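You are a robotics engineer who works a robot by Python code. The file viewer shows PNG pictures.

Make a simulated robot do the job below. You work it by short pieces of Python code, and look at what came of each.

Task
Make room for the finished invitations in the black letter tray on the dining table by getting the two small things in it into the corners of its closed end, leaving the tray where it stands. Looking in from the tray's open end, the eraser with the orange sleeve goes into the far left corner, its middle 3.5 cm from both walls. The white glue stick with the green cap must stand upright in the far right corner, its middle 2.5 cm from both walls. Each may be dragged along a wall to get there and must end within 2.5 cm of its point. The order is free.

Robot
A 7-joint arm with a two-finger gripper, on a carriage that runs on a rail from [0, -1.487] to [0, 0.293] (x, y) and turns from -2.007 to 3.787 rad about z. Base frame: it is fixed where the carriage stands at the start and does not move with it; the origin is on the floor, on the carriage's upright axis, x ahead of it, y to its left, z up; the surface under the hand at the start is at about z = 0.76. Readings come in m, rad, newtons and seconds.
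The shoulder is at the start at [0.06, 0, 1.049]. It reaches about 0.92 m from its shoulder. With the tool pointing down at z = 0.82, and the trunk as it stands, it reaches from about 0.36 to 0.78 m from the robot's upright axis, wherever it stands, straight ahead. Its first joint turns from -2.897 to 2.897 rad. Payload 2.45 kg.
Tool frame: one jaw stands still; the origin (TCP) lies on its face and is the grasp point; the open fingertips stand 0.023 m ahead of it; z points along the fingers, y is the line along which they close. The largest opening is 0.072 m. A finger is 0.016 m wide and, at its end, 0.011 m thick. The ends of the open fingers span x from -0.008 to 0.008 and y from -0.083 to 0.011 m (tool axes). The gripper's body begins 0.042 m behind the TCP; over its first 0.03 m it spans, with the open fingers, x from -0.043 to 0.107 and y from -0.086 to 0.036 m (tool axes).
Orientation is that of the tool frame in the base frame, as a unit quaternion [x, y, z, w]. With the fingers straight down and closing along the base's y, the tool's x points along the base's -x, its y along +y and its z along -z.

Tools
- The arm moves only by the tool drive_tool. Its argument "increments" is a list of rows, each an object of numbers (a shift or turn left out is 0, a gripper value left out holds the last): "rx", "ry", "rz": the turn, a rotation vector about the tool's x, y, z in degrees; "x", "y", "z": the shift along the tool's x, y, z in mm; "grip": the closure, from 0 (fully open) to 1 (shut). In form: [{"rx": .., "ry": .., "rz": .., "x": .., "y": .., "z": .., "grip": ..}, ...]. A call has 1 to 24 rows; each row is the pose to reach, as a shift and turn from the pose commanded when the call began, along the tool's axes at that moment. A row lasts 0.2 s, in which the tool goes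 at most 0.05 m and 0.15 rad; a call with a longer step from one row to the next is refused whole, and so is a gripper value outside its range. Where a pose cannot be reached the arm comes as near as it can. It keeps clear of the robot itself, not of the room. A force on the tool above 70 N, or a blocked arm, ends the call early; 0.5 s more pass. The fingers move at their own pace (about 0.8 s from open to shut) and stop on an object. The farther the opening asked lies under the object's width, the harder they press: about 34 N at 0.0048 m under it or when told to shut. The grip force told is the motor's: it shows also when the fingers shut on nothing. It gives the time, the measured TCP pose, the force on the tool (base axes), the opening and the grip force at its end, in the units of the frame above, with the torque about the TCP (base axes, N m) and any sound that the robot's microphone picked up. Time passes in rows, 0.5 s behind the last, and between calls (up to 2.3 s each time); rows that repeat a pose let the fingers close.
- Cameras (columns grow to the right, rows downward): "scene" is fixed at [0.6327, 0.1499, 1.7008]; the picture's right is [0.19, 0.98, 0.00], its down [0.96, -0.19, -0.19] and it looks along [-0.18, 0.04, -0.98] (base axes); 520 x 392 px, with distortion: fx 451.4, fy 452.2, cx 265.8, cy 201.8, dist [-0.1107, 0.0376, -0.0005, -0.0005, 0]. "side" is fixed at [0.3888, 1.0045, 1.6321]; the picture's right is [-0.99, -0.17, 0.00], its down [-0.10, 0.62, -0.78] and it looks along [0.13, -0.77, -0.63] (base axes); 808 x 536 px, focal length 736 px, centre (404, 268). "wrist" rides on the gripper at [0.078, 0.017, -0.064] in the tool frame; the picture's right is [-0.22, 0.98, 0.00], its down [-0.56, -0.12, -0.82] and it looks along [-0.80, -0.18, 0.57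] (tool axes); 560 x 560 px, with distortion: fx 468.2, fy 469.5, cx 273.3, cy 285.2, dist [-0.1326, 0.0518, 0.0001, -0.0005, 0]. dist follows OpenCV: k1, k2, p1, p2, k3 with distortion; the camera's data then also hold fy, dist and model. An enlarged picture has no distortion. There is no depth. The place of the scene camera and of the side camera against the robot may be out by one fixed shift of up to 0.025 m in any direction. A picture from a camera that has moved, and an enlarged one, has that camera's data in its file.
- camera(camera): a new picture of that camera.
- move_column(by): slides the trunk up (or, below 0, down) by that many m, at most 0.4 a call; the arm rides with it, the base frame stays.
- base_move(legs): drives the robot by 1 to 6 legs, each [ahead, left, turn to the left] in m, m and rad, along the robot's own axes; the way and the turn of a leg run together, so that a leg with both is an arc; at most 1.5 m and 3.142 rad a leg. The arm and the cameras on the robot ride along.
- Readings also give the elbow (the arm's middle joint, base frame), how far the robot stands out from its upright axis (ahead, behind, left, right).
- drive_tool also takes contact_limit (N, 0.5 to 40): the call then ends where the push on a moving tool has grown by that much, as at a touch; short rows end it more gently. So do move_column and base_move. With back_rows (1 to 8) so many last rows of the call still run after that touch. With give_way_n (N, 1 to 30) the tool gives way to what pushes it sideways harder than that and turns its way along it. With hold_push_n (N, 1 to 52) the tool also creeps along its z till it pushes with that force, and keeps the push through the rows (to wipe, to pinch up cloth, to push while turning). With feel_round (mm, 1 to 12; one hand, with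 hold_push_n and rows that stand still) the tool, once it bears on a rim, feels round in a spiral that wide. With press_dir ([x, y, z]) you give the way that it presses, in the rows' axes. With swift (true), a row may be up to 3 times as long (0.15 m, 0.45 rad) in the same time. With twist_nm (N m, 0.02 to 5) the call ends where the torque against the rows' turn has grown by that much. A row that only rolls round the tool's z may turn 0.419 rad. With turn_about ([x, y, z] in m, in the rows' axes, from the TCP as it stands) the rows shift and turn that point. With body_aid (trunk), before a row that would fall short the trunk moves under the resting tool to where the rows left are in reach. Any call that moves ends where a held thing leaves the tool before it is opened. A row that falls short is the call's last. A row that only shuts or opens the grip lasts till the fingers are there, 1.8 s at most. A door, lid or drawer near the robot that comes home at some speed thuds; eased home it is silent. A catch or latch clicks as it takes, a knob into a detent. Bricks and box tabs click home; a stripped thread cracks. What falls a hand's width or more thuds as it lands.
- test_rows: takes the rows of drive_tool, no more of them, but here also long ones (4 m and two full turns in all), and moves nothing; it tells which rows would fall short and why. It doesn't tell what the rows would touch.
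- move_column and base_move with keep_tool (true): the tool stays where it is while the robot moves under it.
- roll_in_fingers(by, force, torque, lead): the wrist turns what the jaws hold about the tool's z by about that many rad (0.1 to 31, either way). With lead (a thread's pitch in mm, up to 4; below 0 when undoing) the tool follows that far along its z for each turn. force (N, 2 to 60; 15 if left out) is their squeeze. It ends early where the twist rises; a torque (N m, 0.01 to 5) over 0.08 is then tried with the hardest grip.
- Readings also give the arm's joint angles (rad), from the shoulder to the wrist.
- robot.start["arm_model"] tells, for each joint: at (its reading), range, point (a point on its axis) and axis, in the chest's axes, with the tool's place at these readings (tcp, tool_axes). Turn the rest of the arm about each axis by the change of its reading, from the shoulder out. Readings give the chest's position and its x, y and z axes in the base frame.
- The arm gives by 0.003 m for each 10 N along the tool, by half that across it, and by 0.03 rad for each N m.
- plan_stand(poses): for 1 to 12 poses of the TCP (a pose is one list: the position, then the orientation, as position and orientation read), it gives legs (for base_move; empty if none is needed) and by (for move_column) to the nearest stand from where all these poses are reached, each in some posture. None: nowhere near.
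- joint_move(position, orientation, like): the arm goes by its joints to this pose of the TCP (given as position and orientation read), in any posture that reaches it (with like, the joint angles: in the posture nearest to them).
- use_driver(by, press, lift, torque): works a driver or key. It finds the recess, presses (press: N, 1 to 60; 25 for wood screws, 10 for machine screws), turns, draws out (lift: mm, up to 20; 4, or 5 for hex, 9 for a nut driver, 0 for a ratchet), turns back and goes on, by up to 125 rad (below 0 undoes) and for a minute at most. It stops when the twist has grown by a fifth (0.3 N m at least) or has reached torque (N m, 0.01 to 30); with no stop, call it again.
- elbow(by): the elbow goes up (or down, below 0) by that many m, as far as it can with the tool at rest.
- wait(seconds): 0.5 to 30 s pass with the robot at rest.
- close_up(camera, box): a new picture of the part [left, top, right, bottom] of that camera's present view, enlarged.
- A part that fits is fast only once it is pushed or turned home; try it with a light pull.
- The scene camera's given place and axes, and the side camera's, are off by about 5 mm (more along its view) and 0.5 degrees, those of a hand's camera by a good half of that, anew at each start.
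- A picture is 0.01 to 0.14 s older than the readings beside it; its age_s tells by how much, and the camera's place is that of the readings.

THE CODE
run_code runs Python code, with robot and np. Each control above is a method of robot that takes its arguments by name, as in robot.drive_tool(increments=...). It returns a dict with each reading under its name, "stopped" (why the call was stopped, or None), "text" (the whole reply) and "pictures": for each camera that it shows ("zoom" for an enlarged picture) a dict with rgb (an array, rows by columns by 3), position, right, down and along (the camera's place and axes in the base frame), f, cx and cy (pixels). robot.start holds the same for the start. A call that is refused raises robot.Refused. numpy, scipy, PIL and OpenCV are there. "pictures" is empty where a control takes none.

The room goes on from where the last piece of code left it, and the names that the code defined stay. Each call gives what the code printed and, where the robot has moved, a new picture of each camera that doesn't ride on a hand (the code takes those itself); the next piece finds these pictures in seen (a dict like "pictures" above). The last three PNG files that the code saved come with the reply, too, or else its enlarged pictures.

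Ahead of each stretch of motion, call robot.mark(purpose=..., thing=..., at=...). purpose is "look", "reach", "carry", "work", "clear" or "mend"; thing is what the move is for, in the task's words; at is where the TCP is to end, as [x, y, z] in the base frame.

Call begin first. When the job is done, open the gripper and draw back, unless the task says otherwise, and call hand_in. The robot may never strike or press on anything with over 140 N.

Request:
begin()

```text
The code runs in /workdir/runs/start0.
t: 0.0
position: [0.5215, 0.1423, 1.0661]
orientation: [0.0, 1.0, 0.0, -0.001]
contact_force: [-0.7, -0.5, -0.7]
wrist_torque: [-0.01, -0.01, 0.01]
opening: 0.0719
grasp_force: 0.0
joint angles: [-0.187, 0.417, 0.148, 1.775, -0.377, 1.117, 0.061]
elbow: [0.2543, 0.0413, 1.4019]
trunk travel left (down, up): [-0.532, 0.058]
robot x, y, heading: [-0.0, -0.0018, 0.001]
stands out: [0.58, 0.228, 0.503, 1.697]
chest position: [-0.0003, 0.0011, 1.0482]
chest axes: [[1.0, 0.0, 0.0], [0.0, 1.0, 0.0], [0.0, 0.0, 1.0]]
at 0 s; pictures: scene, side
```

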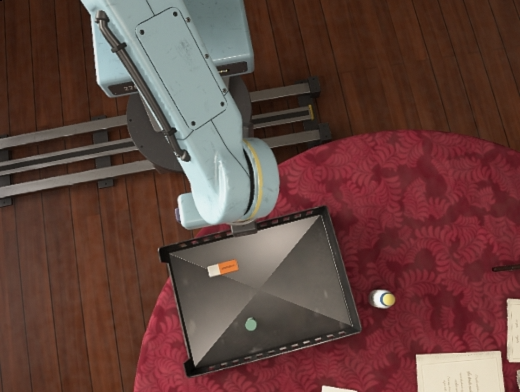

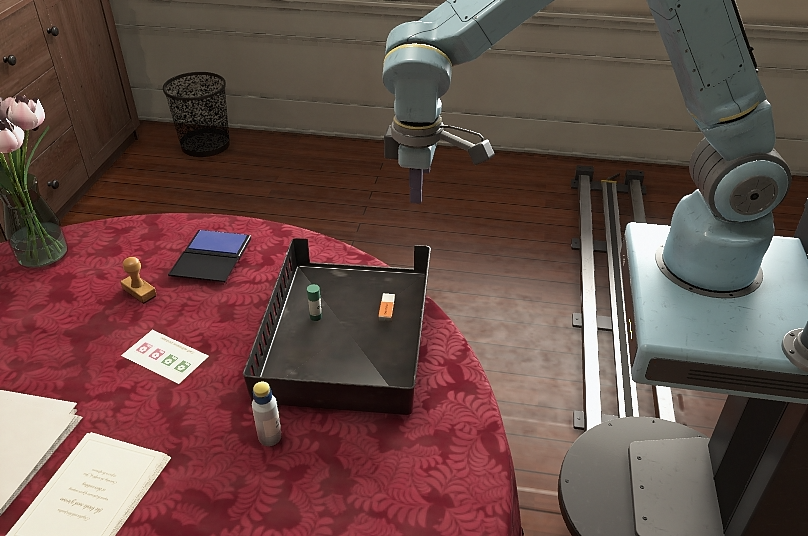

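```python
from PIL import Image
import cv2
print(robot.start.keys())
print(robot.start['arm_model'])
for k,v in robot.start['pictures'].items():
    print(k,{a:b for a,b in v.items() if a!='rgb'})
z1=robot.close_up(camera='scene',box=[140,190,400,390])
z2=robot.close_up(camera='side',box=[220,220,460,440])
w=robot.camera(camera='wrist')
for r in (z1,z2,w):
    for k,v in r['pictures'].items():
        print(k,v['rgb'].shape,{a:b for a,b in v.items() if a!='rgb'})
Image.fromarray(z1['pictures']['zoom']['rgb']).save('z1.png')
Image.fromarray(z2['pictures']['zoom']['rgb']).save('z2.png')
Image.fromarray(w['pictures']['wrist']['rgb']).save('w.png')
```

```text
dict_keys(['stopped', 'text', 't', 'position', 'orientation', 'contact_force', 'wrist_torque', 'opening', 'grasp_force', 'joint angles', 'elbow', 'trunk travel left (down, up)', 'robot x, y, heading', 'stands out', 'chest position', 'chest axes', 'pictures', 'arm_model'])
{'at': [-0.18623, 0.41748, 0.14818, 1.77535, -0.37664, 1.11771, 0.06126], 'range': [[-2.86234, 2.86234], [-1.46608, 2.05949], [-2.56563, 2.56563], [0.03491, 2.56563], [-2.86234, 2.86234], [-2.86234, 2.86234], [-3.00197, 3.00197]], 'point': [[0.06, 0.0, -0.1684], [0.06, 0.0, 0.0], [0.1085, 0.0092, 0.1113], [0.2547, 0.0424, 0.3557], [0.3554, 0.0778, 0.3268], [0.5234, 0.1419, 0.1993], [0.5234, 0.1419, 0.1293]], 'axis': [[0.0, 0.0, -1.0], [-0.1851, 0.9827, 0.0], [0.3985, 0.0751, 0.9141], [-0.3158, 0.9469, 0.0599], [0.7622, 0.2907, -0.5784], [-0.053, 0.8643, -0.5002], [0.0, 0.0, -1.0]], 'slides': [False, False, False, False, False, False, False], 'tcp': [0.5234, 0.1419, 0.0177], 'tool_axes': [[-1.0, 0.0, 0.0], [0.0, 1.0, 0.0], [0.0, 0.0, -1.0]]}
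scene {'position': array([0.6327, 0.1499, 1.7008]), 'right': array([0.1908, 0.9816, 0.    ]), 'down': array([ 0.9642, -0.1874, -0.1877]), 'along': array([-0.1843,  0.0358, -0.9822]), 'f': 451.4, 'cx': 265.8, 'cy': 201.8, 'fy': 452.2, 'dist': array([-0.1107,  0.0376, -0.0005, -0.0005,  0.    ]), 'model': 'radial', 'age_s': 0.105}
wrist {'position': array([0.4443, 0.1591, 1.1317]), 'right': array([0.2172, 0.9761, 0.001 ]), 'down': array([ 0.5598, -0.1253,  0.8191]), 'along': array([ 0.7997, -0.1773, -0.5737]), 'f': 468.2, 'cx': 273.3, 'cy': 285.2, 'fy': 469.5, 'dist': array([-1.326e-01,  5.180e-02,  1.000e-04, -5.000e-04,  0.000e+00]), 'model': 'radial', 'age_s': 0.047}
side {'position': array([0.3888, 1.0045, 1.6321]), 'right': array([-0.9861, -0.1664,  0.    ]), 'down': array([-0.1044,  0.6188, -0.7786]), 'along': array([ 0.1295, -0.7677, -0.6275]), 'f': 736.3, 'cx': 404.0, 'cy': 268.0, 'age_s': 0.085}
zoom (392, 520, 3) {'position': array([0.6327, 0.1499, 1.7008]), 'right': array([0.1908, 0.9816, 0.    ]), 'down': array([ 0.9642, -0.1874, -0.1877]), 'along': array([-0.1843,  0.0358, -0.9822]), 'f': 861.0, 'cx': 251.3, 'cy': 22.5, 'age_s': 0.105}
zoom (536, 808, 3) {'position': array([0.3888, 1.0045, 1.6321]), 'right': array([-0.9861, -0.1664,  0.    ]), 'down': array([-0.1044,  0.6188, -0.7786]), 'along': array([ 0.1295, -0.7677, -0.6275]), 'f': 1794.0, 'cx': 559.9, 'cy': 116.9, 'age_s': 0.085}
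wrist (560, 560, 3) {'position': array([0.4443, 0.1591, 1.1317]), 'right': array([0.2172, 0.9761, 0.001 ]), 'down': array([ 0.5598, -0.1253,  0.8191]), 'along': array([ 0.7997, -0.1773, -0.5737]), 'f': 468.2, 'cx': 273.3, 'cy': 285.2, 'fy': 469.5, 'dist': array([-1.326e-01,  5.180e-02,  1.000e-04, -5.000e-04,  0.000e+00]), 'model': 'radial', 'age_s': 0.047}
at 0 s; pictures: z1.png, z2.png, w.png
```

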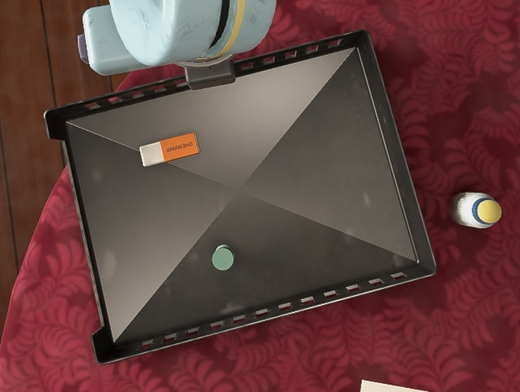

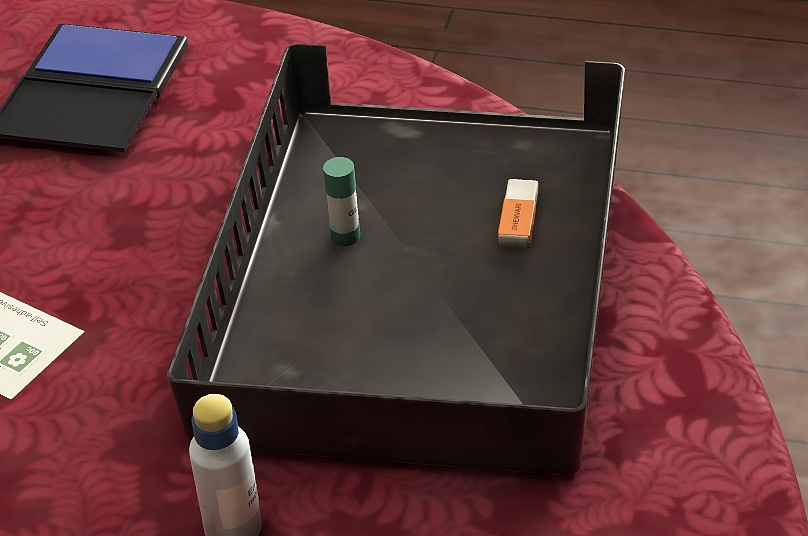

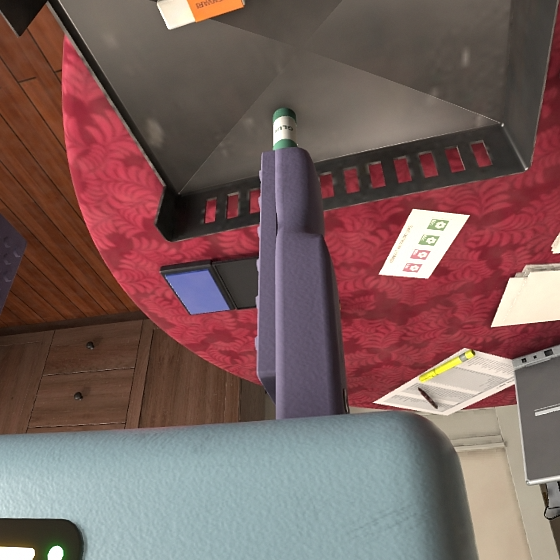

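```python
def zoom(cam,box,name=None,scale=1):
    r=robot.close_up(camera=cam,box=box)['pictures']['zoom']
    if name:
        im=Image.fromarray(r['rgb'])
        if scale!=1: im=im.resize((im.width*scale,im.height*scale),Image.BICUBIC)
        im.save(name)
    return r
def ray(p,u,v):
    if 'dist' in p and p.get('dist') is not None:
        K=np.array([[p['f'],0,p['cx']],[0,p.get('fy',p['f']),p['cy']],[0,0,1]])
        x,y=cv2.undistortPointsIter(np.array([[[u,v]]],float),K,np.array(p['dist']),None,None,(3,100,1e-9))[0,0]
    else:
        x,y=(u-p['cx'])/p['f'],(v-p['cy'])/p['f']
    d=x*np.array(p['right'])+y*np.array(p['down'])+np.array(p['along'])
    return np.array(p['position']),d/np.linalg.norm(d)
def onz(p,u,v,z):
    o,d=ray(p,u,v); return o+d*(z-o[2])/d[2]
def proj(p,X):
    X=np.array(X,float)-p['position']
    c=np.array([X@p['right'],X@p['down'],X@p['along']])
    x,y=c[0]/c[2],c[1]/c[2]
    if 'dist' in p and p.get('dist') is not None:
        k1,k2,p1,p2,k3=p['dist'];r2=x*x+y*y
        s=1+k1*r2+k2*r2*r2+k3*r2**3
        x,y=x*s+2*p1*x*y+p2*(r2+2*x*x),y*s+p1*(r2+2*y*y)+2*p2*x*y
    return np.array([p['cx']+p['f']*x,p['cy']+p.get('fy',p['f'])*y])
def tri(*obs):
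    A=np.zeros((3,3));b=np.zeros(3);rs=[ray(*o) for o in obs]
    for o,d in rs:
        M=np.eye(3)-np.outer(d,d);A+=M;b+=M@o
    X=np.linalg.solve(A,b)
    return X,[float(np.linalg.norm(np.cross(X-o,d))) for o,d in rs]
np.set_printoptions(precision=4,suppress=True)
W0=w['pictures']['wrist']
sa=zoom('scene',[190,250,300,340],'a.png',2)
sb=zoom('side',[285,260,420,350],'b.png')
sc=zoom('wrist',[140,0,330,190],'c.png')
for p in (sa,sb,sc): print(p['rgb'].shape,p['f'],p['cx'],p['cy'])
```

```text
(392, 520, 3) 1928.8 349.9 -206.1
(536, 808, 3) 4385.2 710.7 47.6
(560, 560, 3) 1279.2 390.6 821.0
at 0 s; pictures: a.png, b.png, c.png
```

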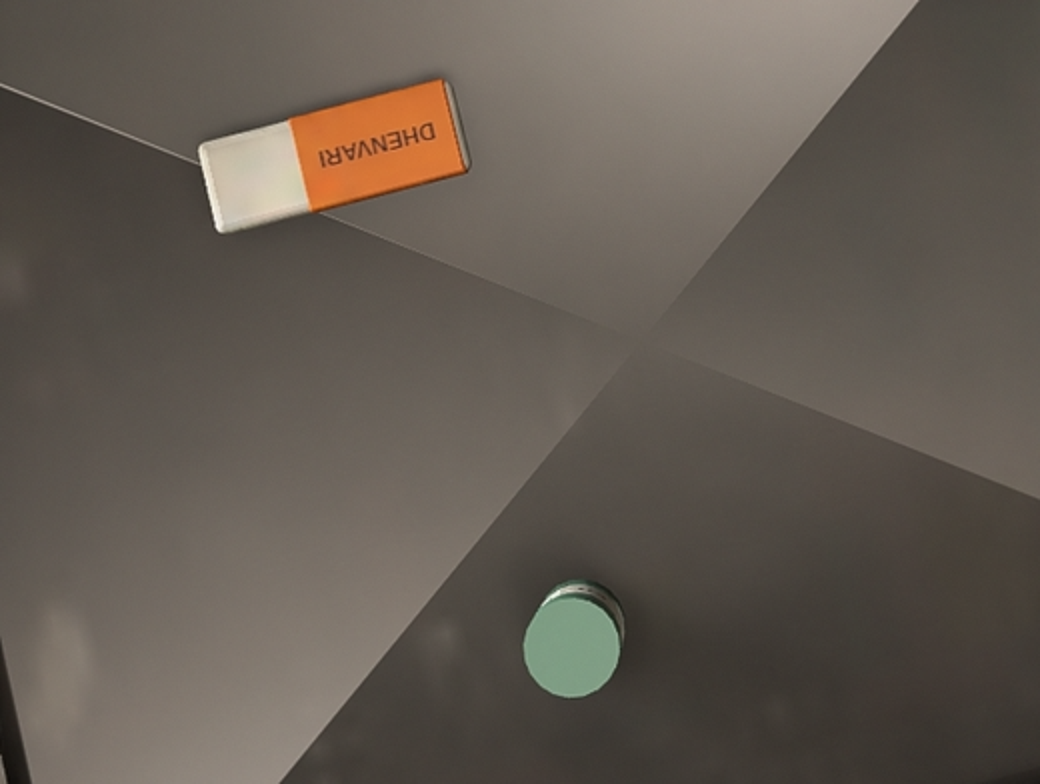

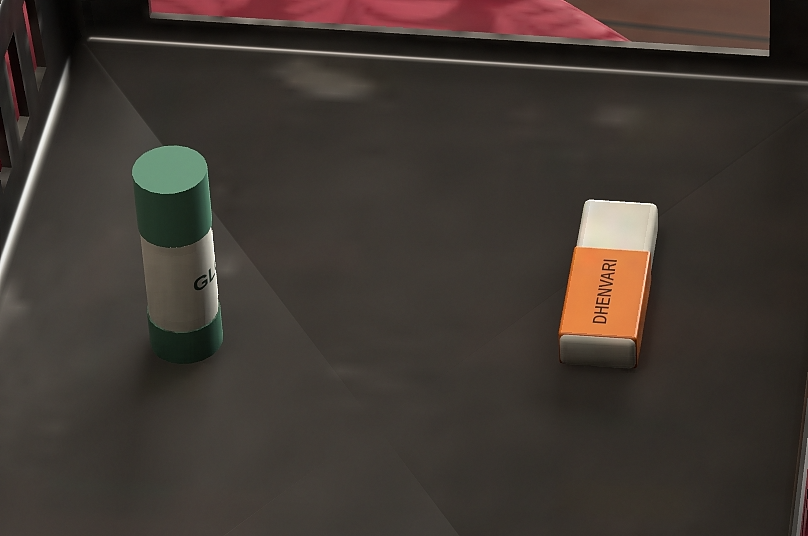

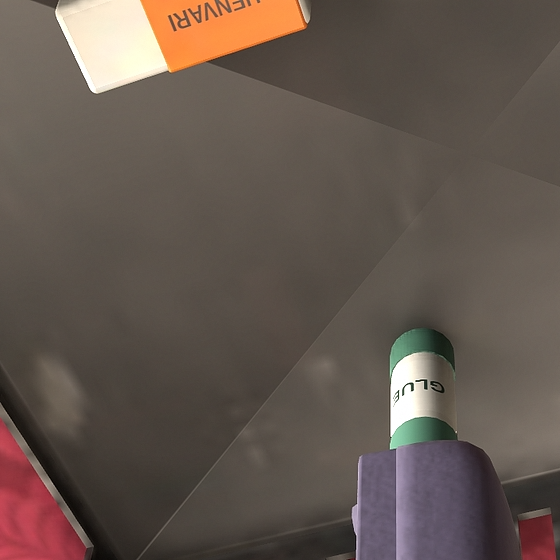

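```python
s1=zoom('scene',[290,285,380,355],'a.png',2)
s2=zoom('side',[230,320,365,410],'b.png')
s3=zoom('wrist',[400,60,555,215],'c.png',2)
for p in (s1,s2,s3): print(p['rgb'].shape,p['f'],p['cx'],p['cy'])
print(tri((sa,311/2,210/2),(sb,575,247)), tri((sa,311/2,210/2),(sc,168,70)), tri((sb,575,247),(sc,168,70)))
print(tri((sa,571.5/2,647/2),(sb,170,169.5)))
print(tri((sa,641/2,342/2),(sc,478,158)))
```

```text
(392, 520, 3) 2435.3 -120.0 -450.4
(536, 808, 3) 4385.2 1038.3 -309.7
(560, 560, 3) 1509.0 -413.7 782.1
(array([0.5883, 0.0651, 0.7839]), [0.0009151341790395018, 0.0009151341790394438]) (array([0.5894, 0.066 , 0.7776]), [0.0012990106642008052, 0.0012990106642006957]) (array([0.586 , 0.0698, 0.7881]), [0.0005144965921647539, 0.0005144965921649393])
(array([0.694 , 0.1093, 0.8359]), [0.0007604569130676384, 0.0007604569130676752])
(array([0.6341, 0.139 , 0.7701]), [0.003549448768146662, 0.0035494487681466203])
at 0 s; pictures: a.png, b.png, c.png
```

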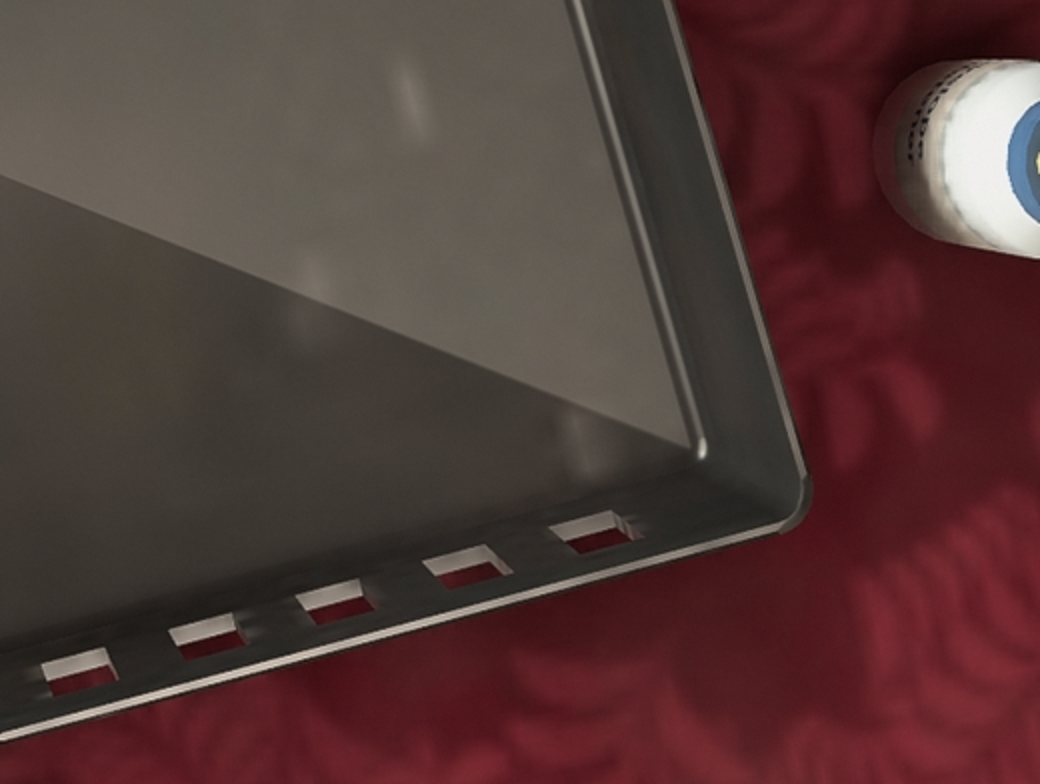

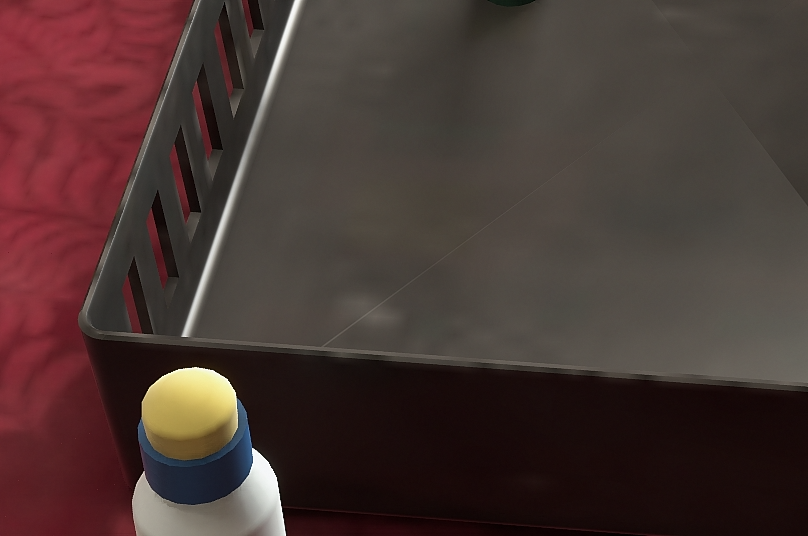

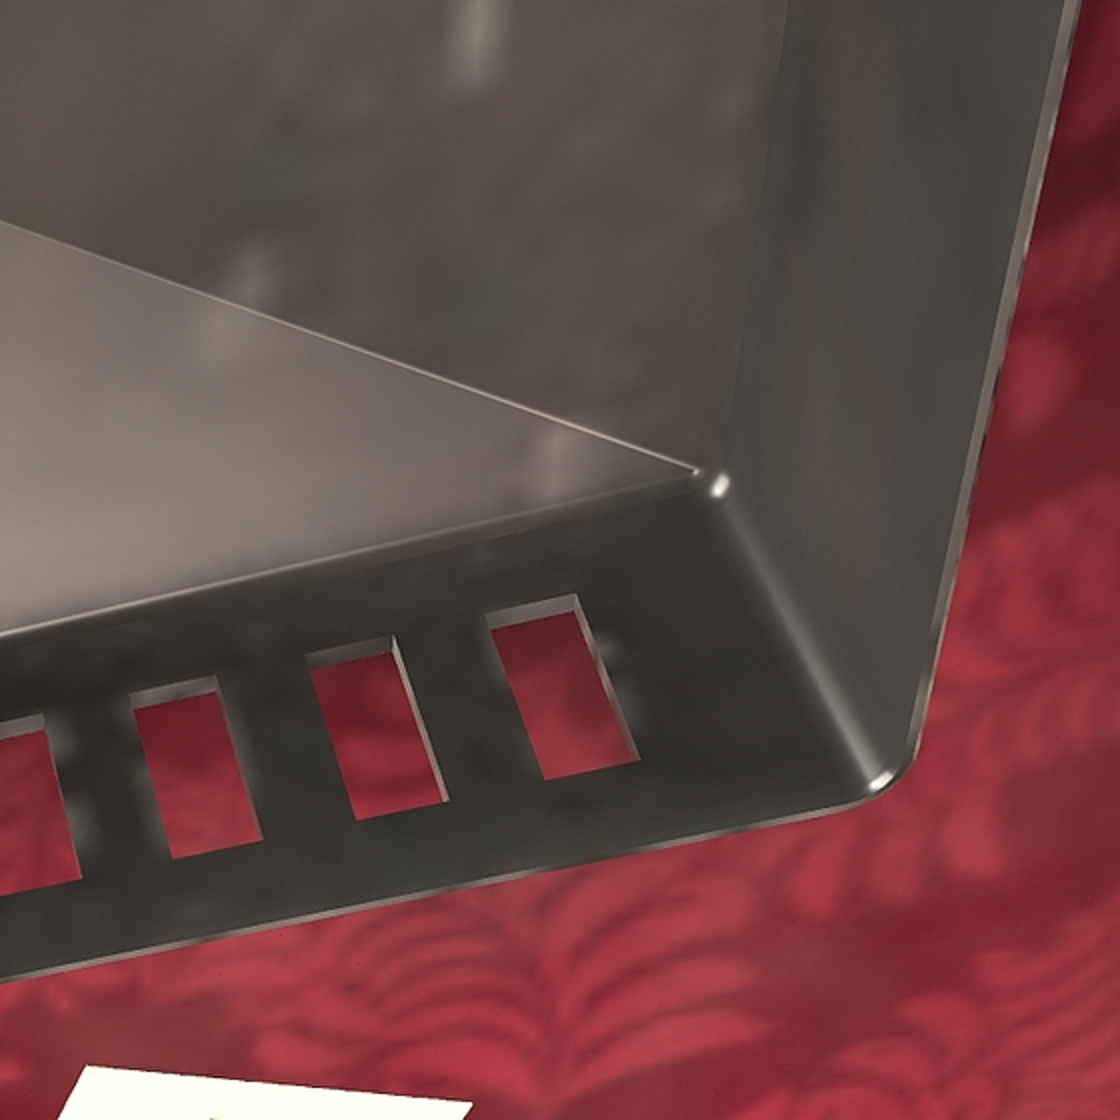

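```python
t1=zoom('scene',[160,320,250,390],'a.png',2)
t2=zoom('side',[265,225,400,315],'b.png')
t3=zoom('wrist',[130,130,270,270],'c.png',2)
```

```text
at 0 s; pictures: a.png, b.png, c.png
```

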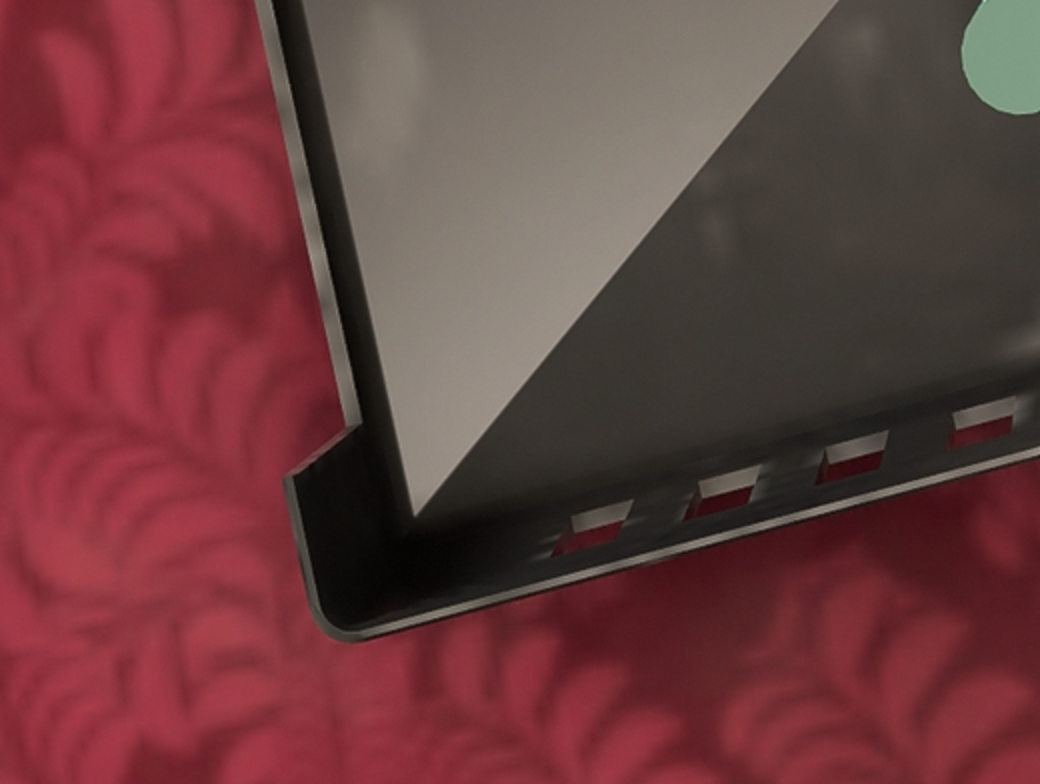

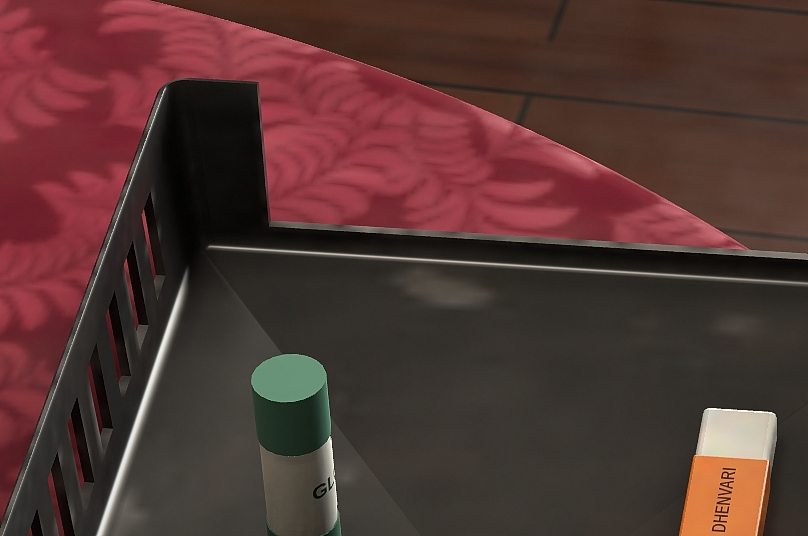

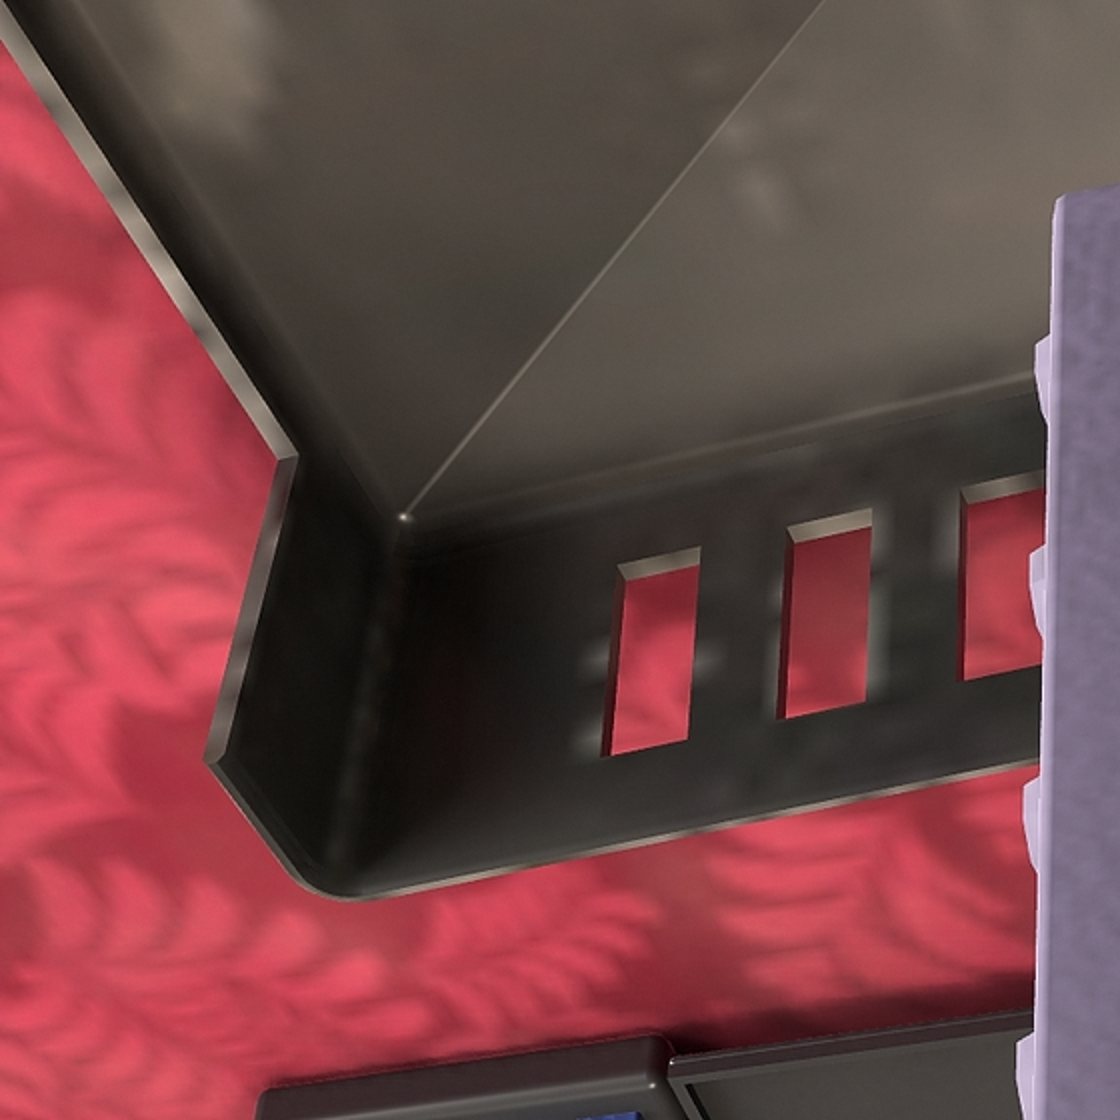

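```python
u1=zoom('scene',[270,190,360,260],'a.png',2)
u2=zoom('side',[330,340,465,430],'b.png')
u3=zoom('side',[365,110,515,210],'c.png')
print(proj(u3,[0.5215,0.1423,1.0661]),[proj(u3,[0.5215+dx,0.1423+0.011,1.0661-0.023]) for dx in (-.008,.008)])
```

```text
[259.1369 439.7534] [array([281.916, 538.726]), array([221.9742, 533.008 ])]
at 0 s; pictures: a.png, b.png, c.png
```

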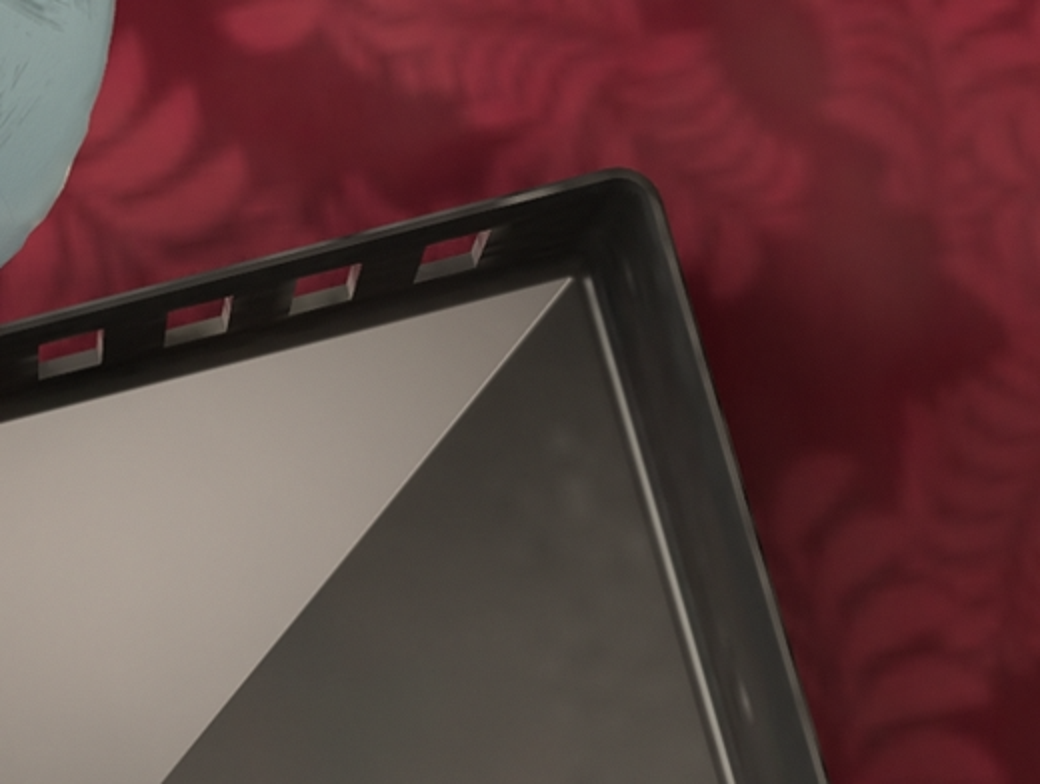

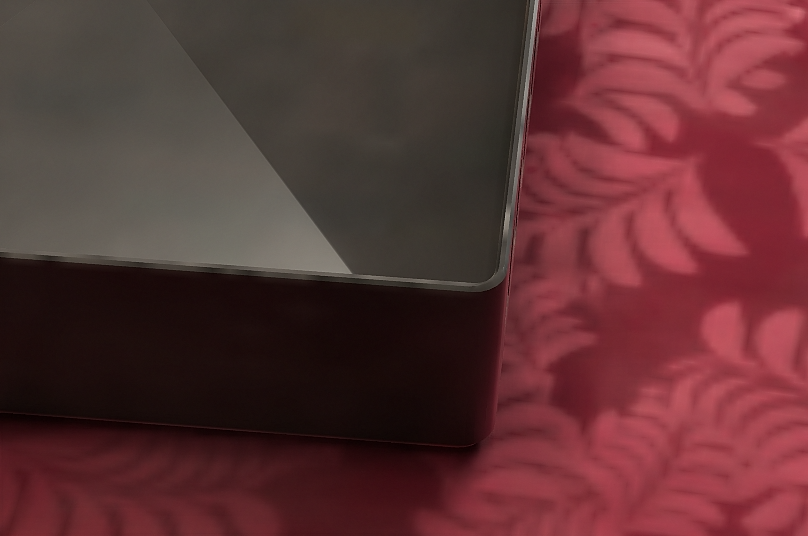

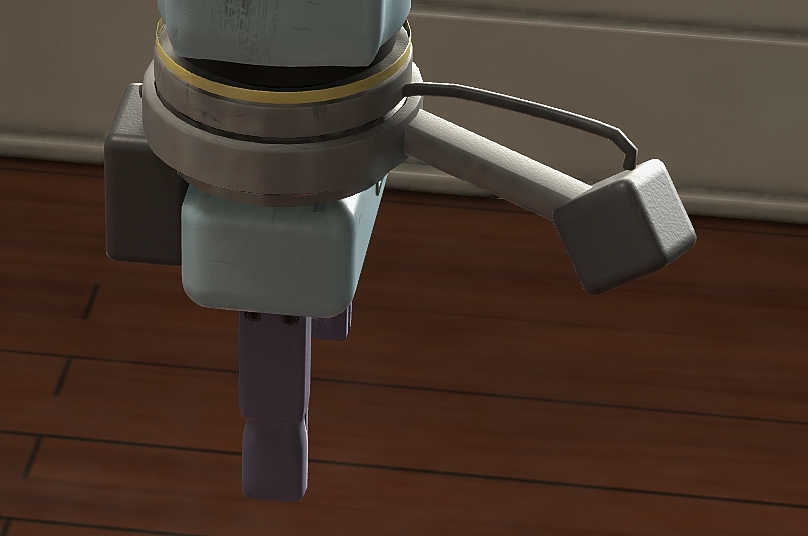

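```python
from scipy.optimize import least_squares
from scipy.spatial.transform import Rotation as Rot
for p in (sa,s1,t1,u1): p['cam']='scene'
for p in (sb,s2,t2,u2,u3): p['cam']='side'
for p in (sc,s3,t3,W0): p['cam']='wrist'
feats={
 'sleeve':[(sa,311/2,210/2),(sb,575,247),(sc,168,70)],
 'centre':[(sa,641/2,342/2),(sc,478,158)],
 'cap':[(sa,571.5/2,647/2),(sb,170,169.5)],
 'FRfloor':[(s1,690/2,449/2),(s3,697/2,471/2)],
 'slotA':[(s1,613/2,511/2),(s3,577/2,594/2)],
 'slotB':[(s1,549/2,528/2),(s3,485/2,614/2)],
 'NRfloor':[(t1,416/2,517/2),(t3,404/2,517/2),(t2,208,251)],
 'notch':[(t1,360/2,424/2),(t3,298/2,457/2),(t2,270,226)],
 'posttop':[(t1,294/2,477/2),(t3,221/2,760/2),(t2,258,84)],
 'FRtop':[(s1,801/2,515/2),(s2,86,330),(s3,897/2,783/2)],
 'FLtop':[(u1,645/2,180/2),(u2,497,283)],
 'sleeve2':[(sa,290/2,121/2),(sb,650,252)],
 'sleeve3':[(sa,442/2,80/2),(sb,639,337)],
 'sleeve4':[(sa,464/2,170/2),(sb,560,333),(sc,305,27)],
}
known=[(np.array([0.5215,0.1423+0.011,1.0661-0.023]),(u3,273.5,499.5))]
def corr(p,x):
    i={'scene':0,'side':1,'wrist':2}[p['cam']]
    t=x[3+6*i:6+6*i]; r=x[6+6*i:9+6*i]
    A=np.array([p['right'],p['down'],p['along']]).T
    q=dict(p)
    q['position']=np.array(p['position'])+A@t+(x[:3] if i<2 else 0)
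    B=A@Rot.from_rotvec(r).as_matrix()
    q['right'],q['down'],q['along']=B.T
    return q
def bundle(extra=None):
    names=list(feats)
    x0=np.concatenate([np.zeros(21)]+[tri(*feats[n])[0] for n in names])
    def res(x):
        r=list(x[:3]/0.012)
        for i,(st,sr) in enumerate([(.004,.006),(.004,.006),(.002,.004)]):
            r+=list(x[3+6*i:6+6*i]/(st*np.array([1,1,1.5])))+list(x[6+6*i:9+6*i]/sr)
        P={n:x[21+3*k:24+3*k] for k,n in enumerate(names)}
        for n in names:
            for p,u,v in feats[n]:
                q=corr(p,x); d=np.linalg.norm(P[n]-q['position'])
                r+=list((proj(q,P[n])-[u,v])/p['f']*d/0.0005)
        for X,(p,u,v) in known:
            q=corr(p,x); d=np.linalg.norm(X-q['position'])
            r+=list((proj(q,X)-[u,v])/p['f']*d/0.0012)
        r+=[(P['FRfloor'][2]-P['NRfloor'][2])/.0005,(P['centre'][2]-P['NRfloor'][2])/.0005,(P['FRtop'][2]-P['FLtop'][2])/.0005,(P['FRtop'][2]-P['posttop'][2])/.0005]
        if extra: r+=extra(P)
        return np.array(r)
    s=least_squares(res,x0,x_scale=0.01)
    C=np.linalg.inv(s.jac.T@s.jac); sd=np.sqrt(np.diag(C))
    print('cost',s.cost,'\n',s.x[:21].reshape(-1,3))
    P={n:s.x[21+3*k:24+3*k] for k,n in enumerate(names)}
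    for k,n in enumerate(names): print(n,P[n],sd[21+3*k:24+3*k])
    return s.x[:21],P
cx_,P=bundle()
print(proj(W0,[0.5215-0.008,0.1423,1.0661-0.023]),proj(W0,[0.5215-0.008,0.1423+.011,1.0661-0.023]))
```

```text
cost 22.736159630313903 
 [[ 0.0021  0.0082 -0.0053]
 [-0.0005 -0.0021 -0.0037]
 [-0.0014 -0.003  -0.0085]
 [-0.0022  0.0025  0.0025]
 [ 0.0025  0.0002  0.0029]
 [ 0.0013 -0.0006  0.0037]
 [ 0.0009  0.0013  0.0034]]
sleeve [0.5916 0.0704 0.7772] [0.0016 0.0025 0.0033]
centre [0.6362 0.1434 0.7682] [0.0019 0.0023 0.0035]
cap [0.6971 0.1166 0.8311] [0.0021 0.0024 0.0029]
FRfloor [0.7408 0.3112 0.768 ] [0.0025 0.0025 0.0035]
slotA [0.7472 0.2931 0.7813] [0.0026 0.0024 0.0034]
slotB [0.748  0.2811 0.7812] [0.0026 0.0024 0.0034]
NRfloor [ 0.7628 -0.0109  0.768 ] [0.0027 0.003  0.0034]
notch [ 0.744  -0.0173  0.7747] [0.0026 0.003  0.0034]
posttop [ 0.7441 -0.0202  0.8272] [0.0025 0.0029 0.0029]
FRtop [0.7476 0.3193 0.8271] [0.0025 0.0024 0.0029]
FLtop [0.5004 0.3025 0.8271] [0.0015 0.0023 0.0029]
sleeve2 [0.5701 0.0696 0.7777] [0.0016 0.0025 0.0033]
sleeve3 [0.5669 0.1067 0.7781] [0.0016 0.0024 0.0033]
sleeve4 [0.5891 0.1078 0.7776] [0.0016 0.0023 0.0033]
[267.099  150.2091] [313.272  142.1223]
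at 0 s; pictures: none, as the robot has not moved
```

```python
def Rdown(yaw_deg):
    return Rot.from_euler('z',yaw_deg,degrees=True)*Rot.from_matrix(np.diag([-1.,1,-1]))
cmd={'p':np.array([0.522,0.1422,1.0665]),'R':Rdown(0)}
def rows_for(poses):
    out=[]
    for p,R,g in poses:
        d=cmd['R'].inv().apply(np.array(p)-cmd['p'])*1000
        rv=(cmd['R'].inv()*R).as_rotvec(degrees=True)
        r=dict(x=float(d[0]),y=float(d[1]),z=float(d[2]),rx=float(rv[0]),ry=float(rv[1]),rz=float(rv[2]))
        if g is not None: r['grip']=float(g)
        out.append(r)
    return out
zf=P['centre'][2]
FLf=onz(corr(u1,cx_),572/2,277/2,zf); print('FLfloor',FLf)
U=P['FRfloor']-P['NRfloor'];U[2]=0;U/=np.linalg.norm(U);V=np.array([U[1],-U[0],0]);print(U,V,(P['FRfloor']-FLf)@V,(P['FRfloor']-FLf)@U)
Tg=P['FRfloor']-0.02*U-0.02*V; Te=FLf-0.03*U+0.03*V; print('targets',Tg,Te)
E=[onz(corr(sa,cx_),u/2,v/2,0.778) for u,v in [(197,145),(219,235),(472,169),(450,78)]]
print('eraser',np.mean(E,0),[np.linalg.norm(E[i]-E[(i+1)%4]) for i in range(4)],np.degrees(np.arctan2(*(E[2]+E[3]-E[0]-E[1])[[1,0]])))
Z1=z1['pictures']['zoom'];Z1['cam']='scene'
print('bottle top',tri((corr(Z1,cx_),489,211),(corr(s2,cx_),188,392)))
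# finger profile in the tool frame
for u,v in [(262,153),(308,153),(320,185),(324,235),(337,290),(345,410),(258,370)]:
    o,d=ray(W0,u,v); X=o+d*(0.5223-0.008-o[0])/d[0]; print((u,v),cmd['R'].inv().apply(X-[0.5223,0.1421,1.0677]))
G=P['cap']
poses=[([G[0],G[1]+0.02,0.89],Rdown(4),None),([G[0],G[1]+0.012,0.812],Rdown(4),None),([Tg[0],Tg[1]+0.011,0.83],Rdown(4),None),([Tg[0],Tg[1]+0.011,0.812],Rdown(4),None),([Tg[0],Tg[1]+0.013,0.88],Rdown(4),None),([0.57,0.08,0.86],Rdown(94),None),([0.567,0.08,0.793],Rdown(94),None),([Te[0]-.012,Te[1],0.793],Rdown(94),None)]
print(robot.test_rows(increments=rows_for(poses))['text'])
print(robot.plan_stand(poses=[list(map(float,p))+list(map(float,R.as_quat())) for p,R,g in poses])['text'])
```

```text
FLfloor [0.5073 0.2951 0.7682]
[-0.0683  0.9977  0.    ] [0.9977 0.0683 0.    ] 0.23398526165698175 0.00013981514693796386
targets [0.7222 0.2899 0.768 ] [0.5393 0.2672 0.7682]
eraser [0.5802 0.0787 0.778 ] [np.float64(0.02177318871377448), np.float64(0.06142056489483591), np.float64(0.022068103686669817), np.float64(0.06174270158358101)] 94.15809876511369
bottle top (array([0.6976, 0.3725, 0.8715]), [0.0009282383573800979, 0.0009282383573802783])
(262, 153) [ 0.008  -0.0012  0.0249]
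(308, 153) [0.008  0.0097 0.022 ]
(320, 185) [0.008  0.0118 0.0108]
(324, 235) [ 0.008   0.0117 -0.0033]
(337, 290) [ 0.008   0.0132 -0.0166]
(345, 410) [ 0.008   0.0128 -0.0389]
(258, 370) [ 0.008  -0.0012 -0.0307]
every row is in reach
legs: [[0.0, 0.1502, 0.0]]
by: 0.0
at 0 s; pictures: scene, side
```

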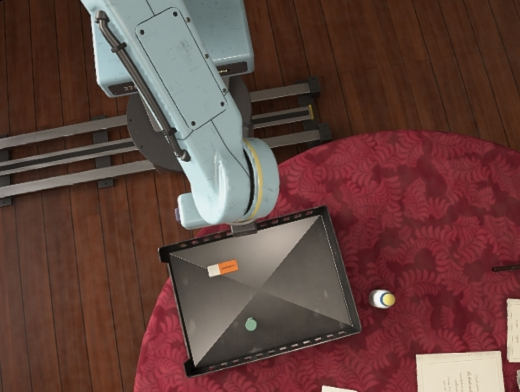

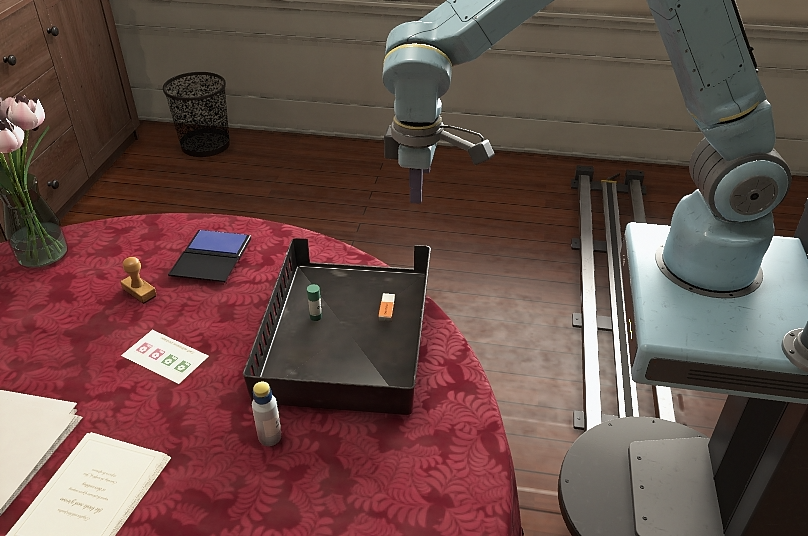

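```python
from scipy.spatial.transform import Slerp
from math import comb
def ease(n):
    t=np.arange(1,n+1)/n
    return 0.5-0.5*np.cos(np.pi*t)
def bez(ctrl,s):
    ctrl=np.array(ctrl,float);n=len(ctrl)-1
    t=np.linspace(0,1,400)
    C=sum(comb(n,i)*((t**i)*(1-t)**(n-i))[:,None]*ctrl[i] for i in range(n+1))
    L=np.r_[0,np.cumsum(np.linalg.norm(np.diff(C,axis=0),axis=1))]
    return np.array([np.interp(np.array(s)*L[-1],L,C[:,k]) for k in range(3)]).T
def show(r):
    print({k:r.get(k) for k in ('stopped','t','position','orientation','contact_force','opening','grasp_force','joint angles')})
def drive(poses,**kw):
    r=robot.drive_tool(increments=rows_for(poses),**kw)
    if r['stopped']:
        print(r['text']); cmd['p']=np.array(r['position']); cmd['R']=Rot.from_quat(r['orientation'])
    else:
        cmd['p']=np.array(poses[-1][0],float); cmd['R']=poses[-1][1]
    show(r); print('cmd',cmd['p'],cmd['R'].as_quat())
    return r
Rg=Rdown(3.9)*Rot.from_euler('y',-6,degrees=True)
print(Rg.as_matrix())
zg=Rg.apply([0,0,1]); assert zg[0]>0
grasp=np.array([G[0],G[1],0.812])+U*0.0107
hover=grasp+U*0.007-zg*0.06
s=ease(12)
pts=bez([cmd['p'],hover-zg*0.09,hover],s)
sl=Slerp([0,1],Rot.concatenate([cmd['R'],Rg]))
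poses=[(p,sl(k),0.4*k) for p,k in zip(pts,s)]
robot.mark(purpose='reach',thing='white glue stick with the green cap',at=list(map(float,grasp)))
r=drive(poses)
W1=robot.camera(camera='wrist')['pictures']['wrist'];W1['cam']='wrist'
Image.fromarray(W1['rgb']).resize((1120,1120),Image.BICUBIC).save('a.png')
g1=zoom('side',[260,220,410,330],'b.png');g1['cam']='side'
print(W1['position'],W1['along'])
```

```text
[[-0.9922 -0.068   0.1043]
 [-0.0676  0.9977  0.0071]
 [-0.1045  0.     -0.9945]]
{'stopped': None, 't': 2.9, 'position': [0.6912, 0.1327, 0.8721], 'orientation': [-0.034, 0.998, 0.001, 0.052], 'contact_force': [0.2, 0.0, -0.2], 'opening': 0.0436, 'grasp_force': 0.0, 'joint angles': [-0.154, 0.991, 0.106, 1.311, -0.384, 0.869, 0.024]}
cmd [0.6897 0.1338 0.8717] [-0.034   0.9981  0.0018  0.0523]
[0.6063 0.1458 0.928 ] [ 0.8645 -0.1215 -0.4877]
at 3 s; pictures: scene, side, a.png, b.png
```

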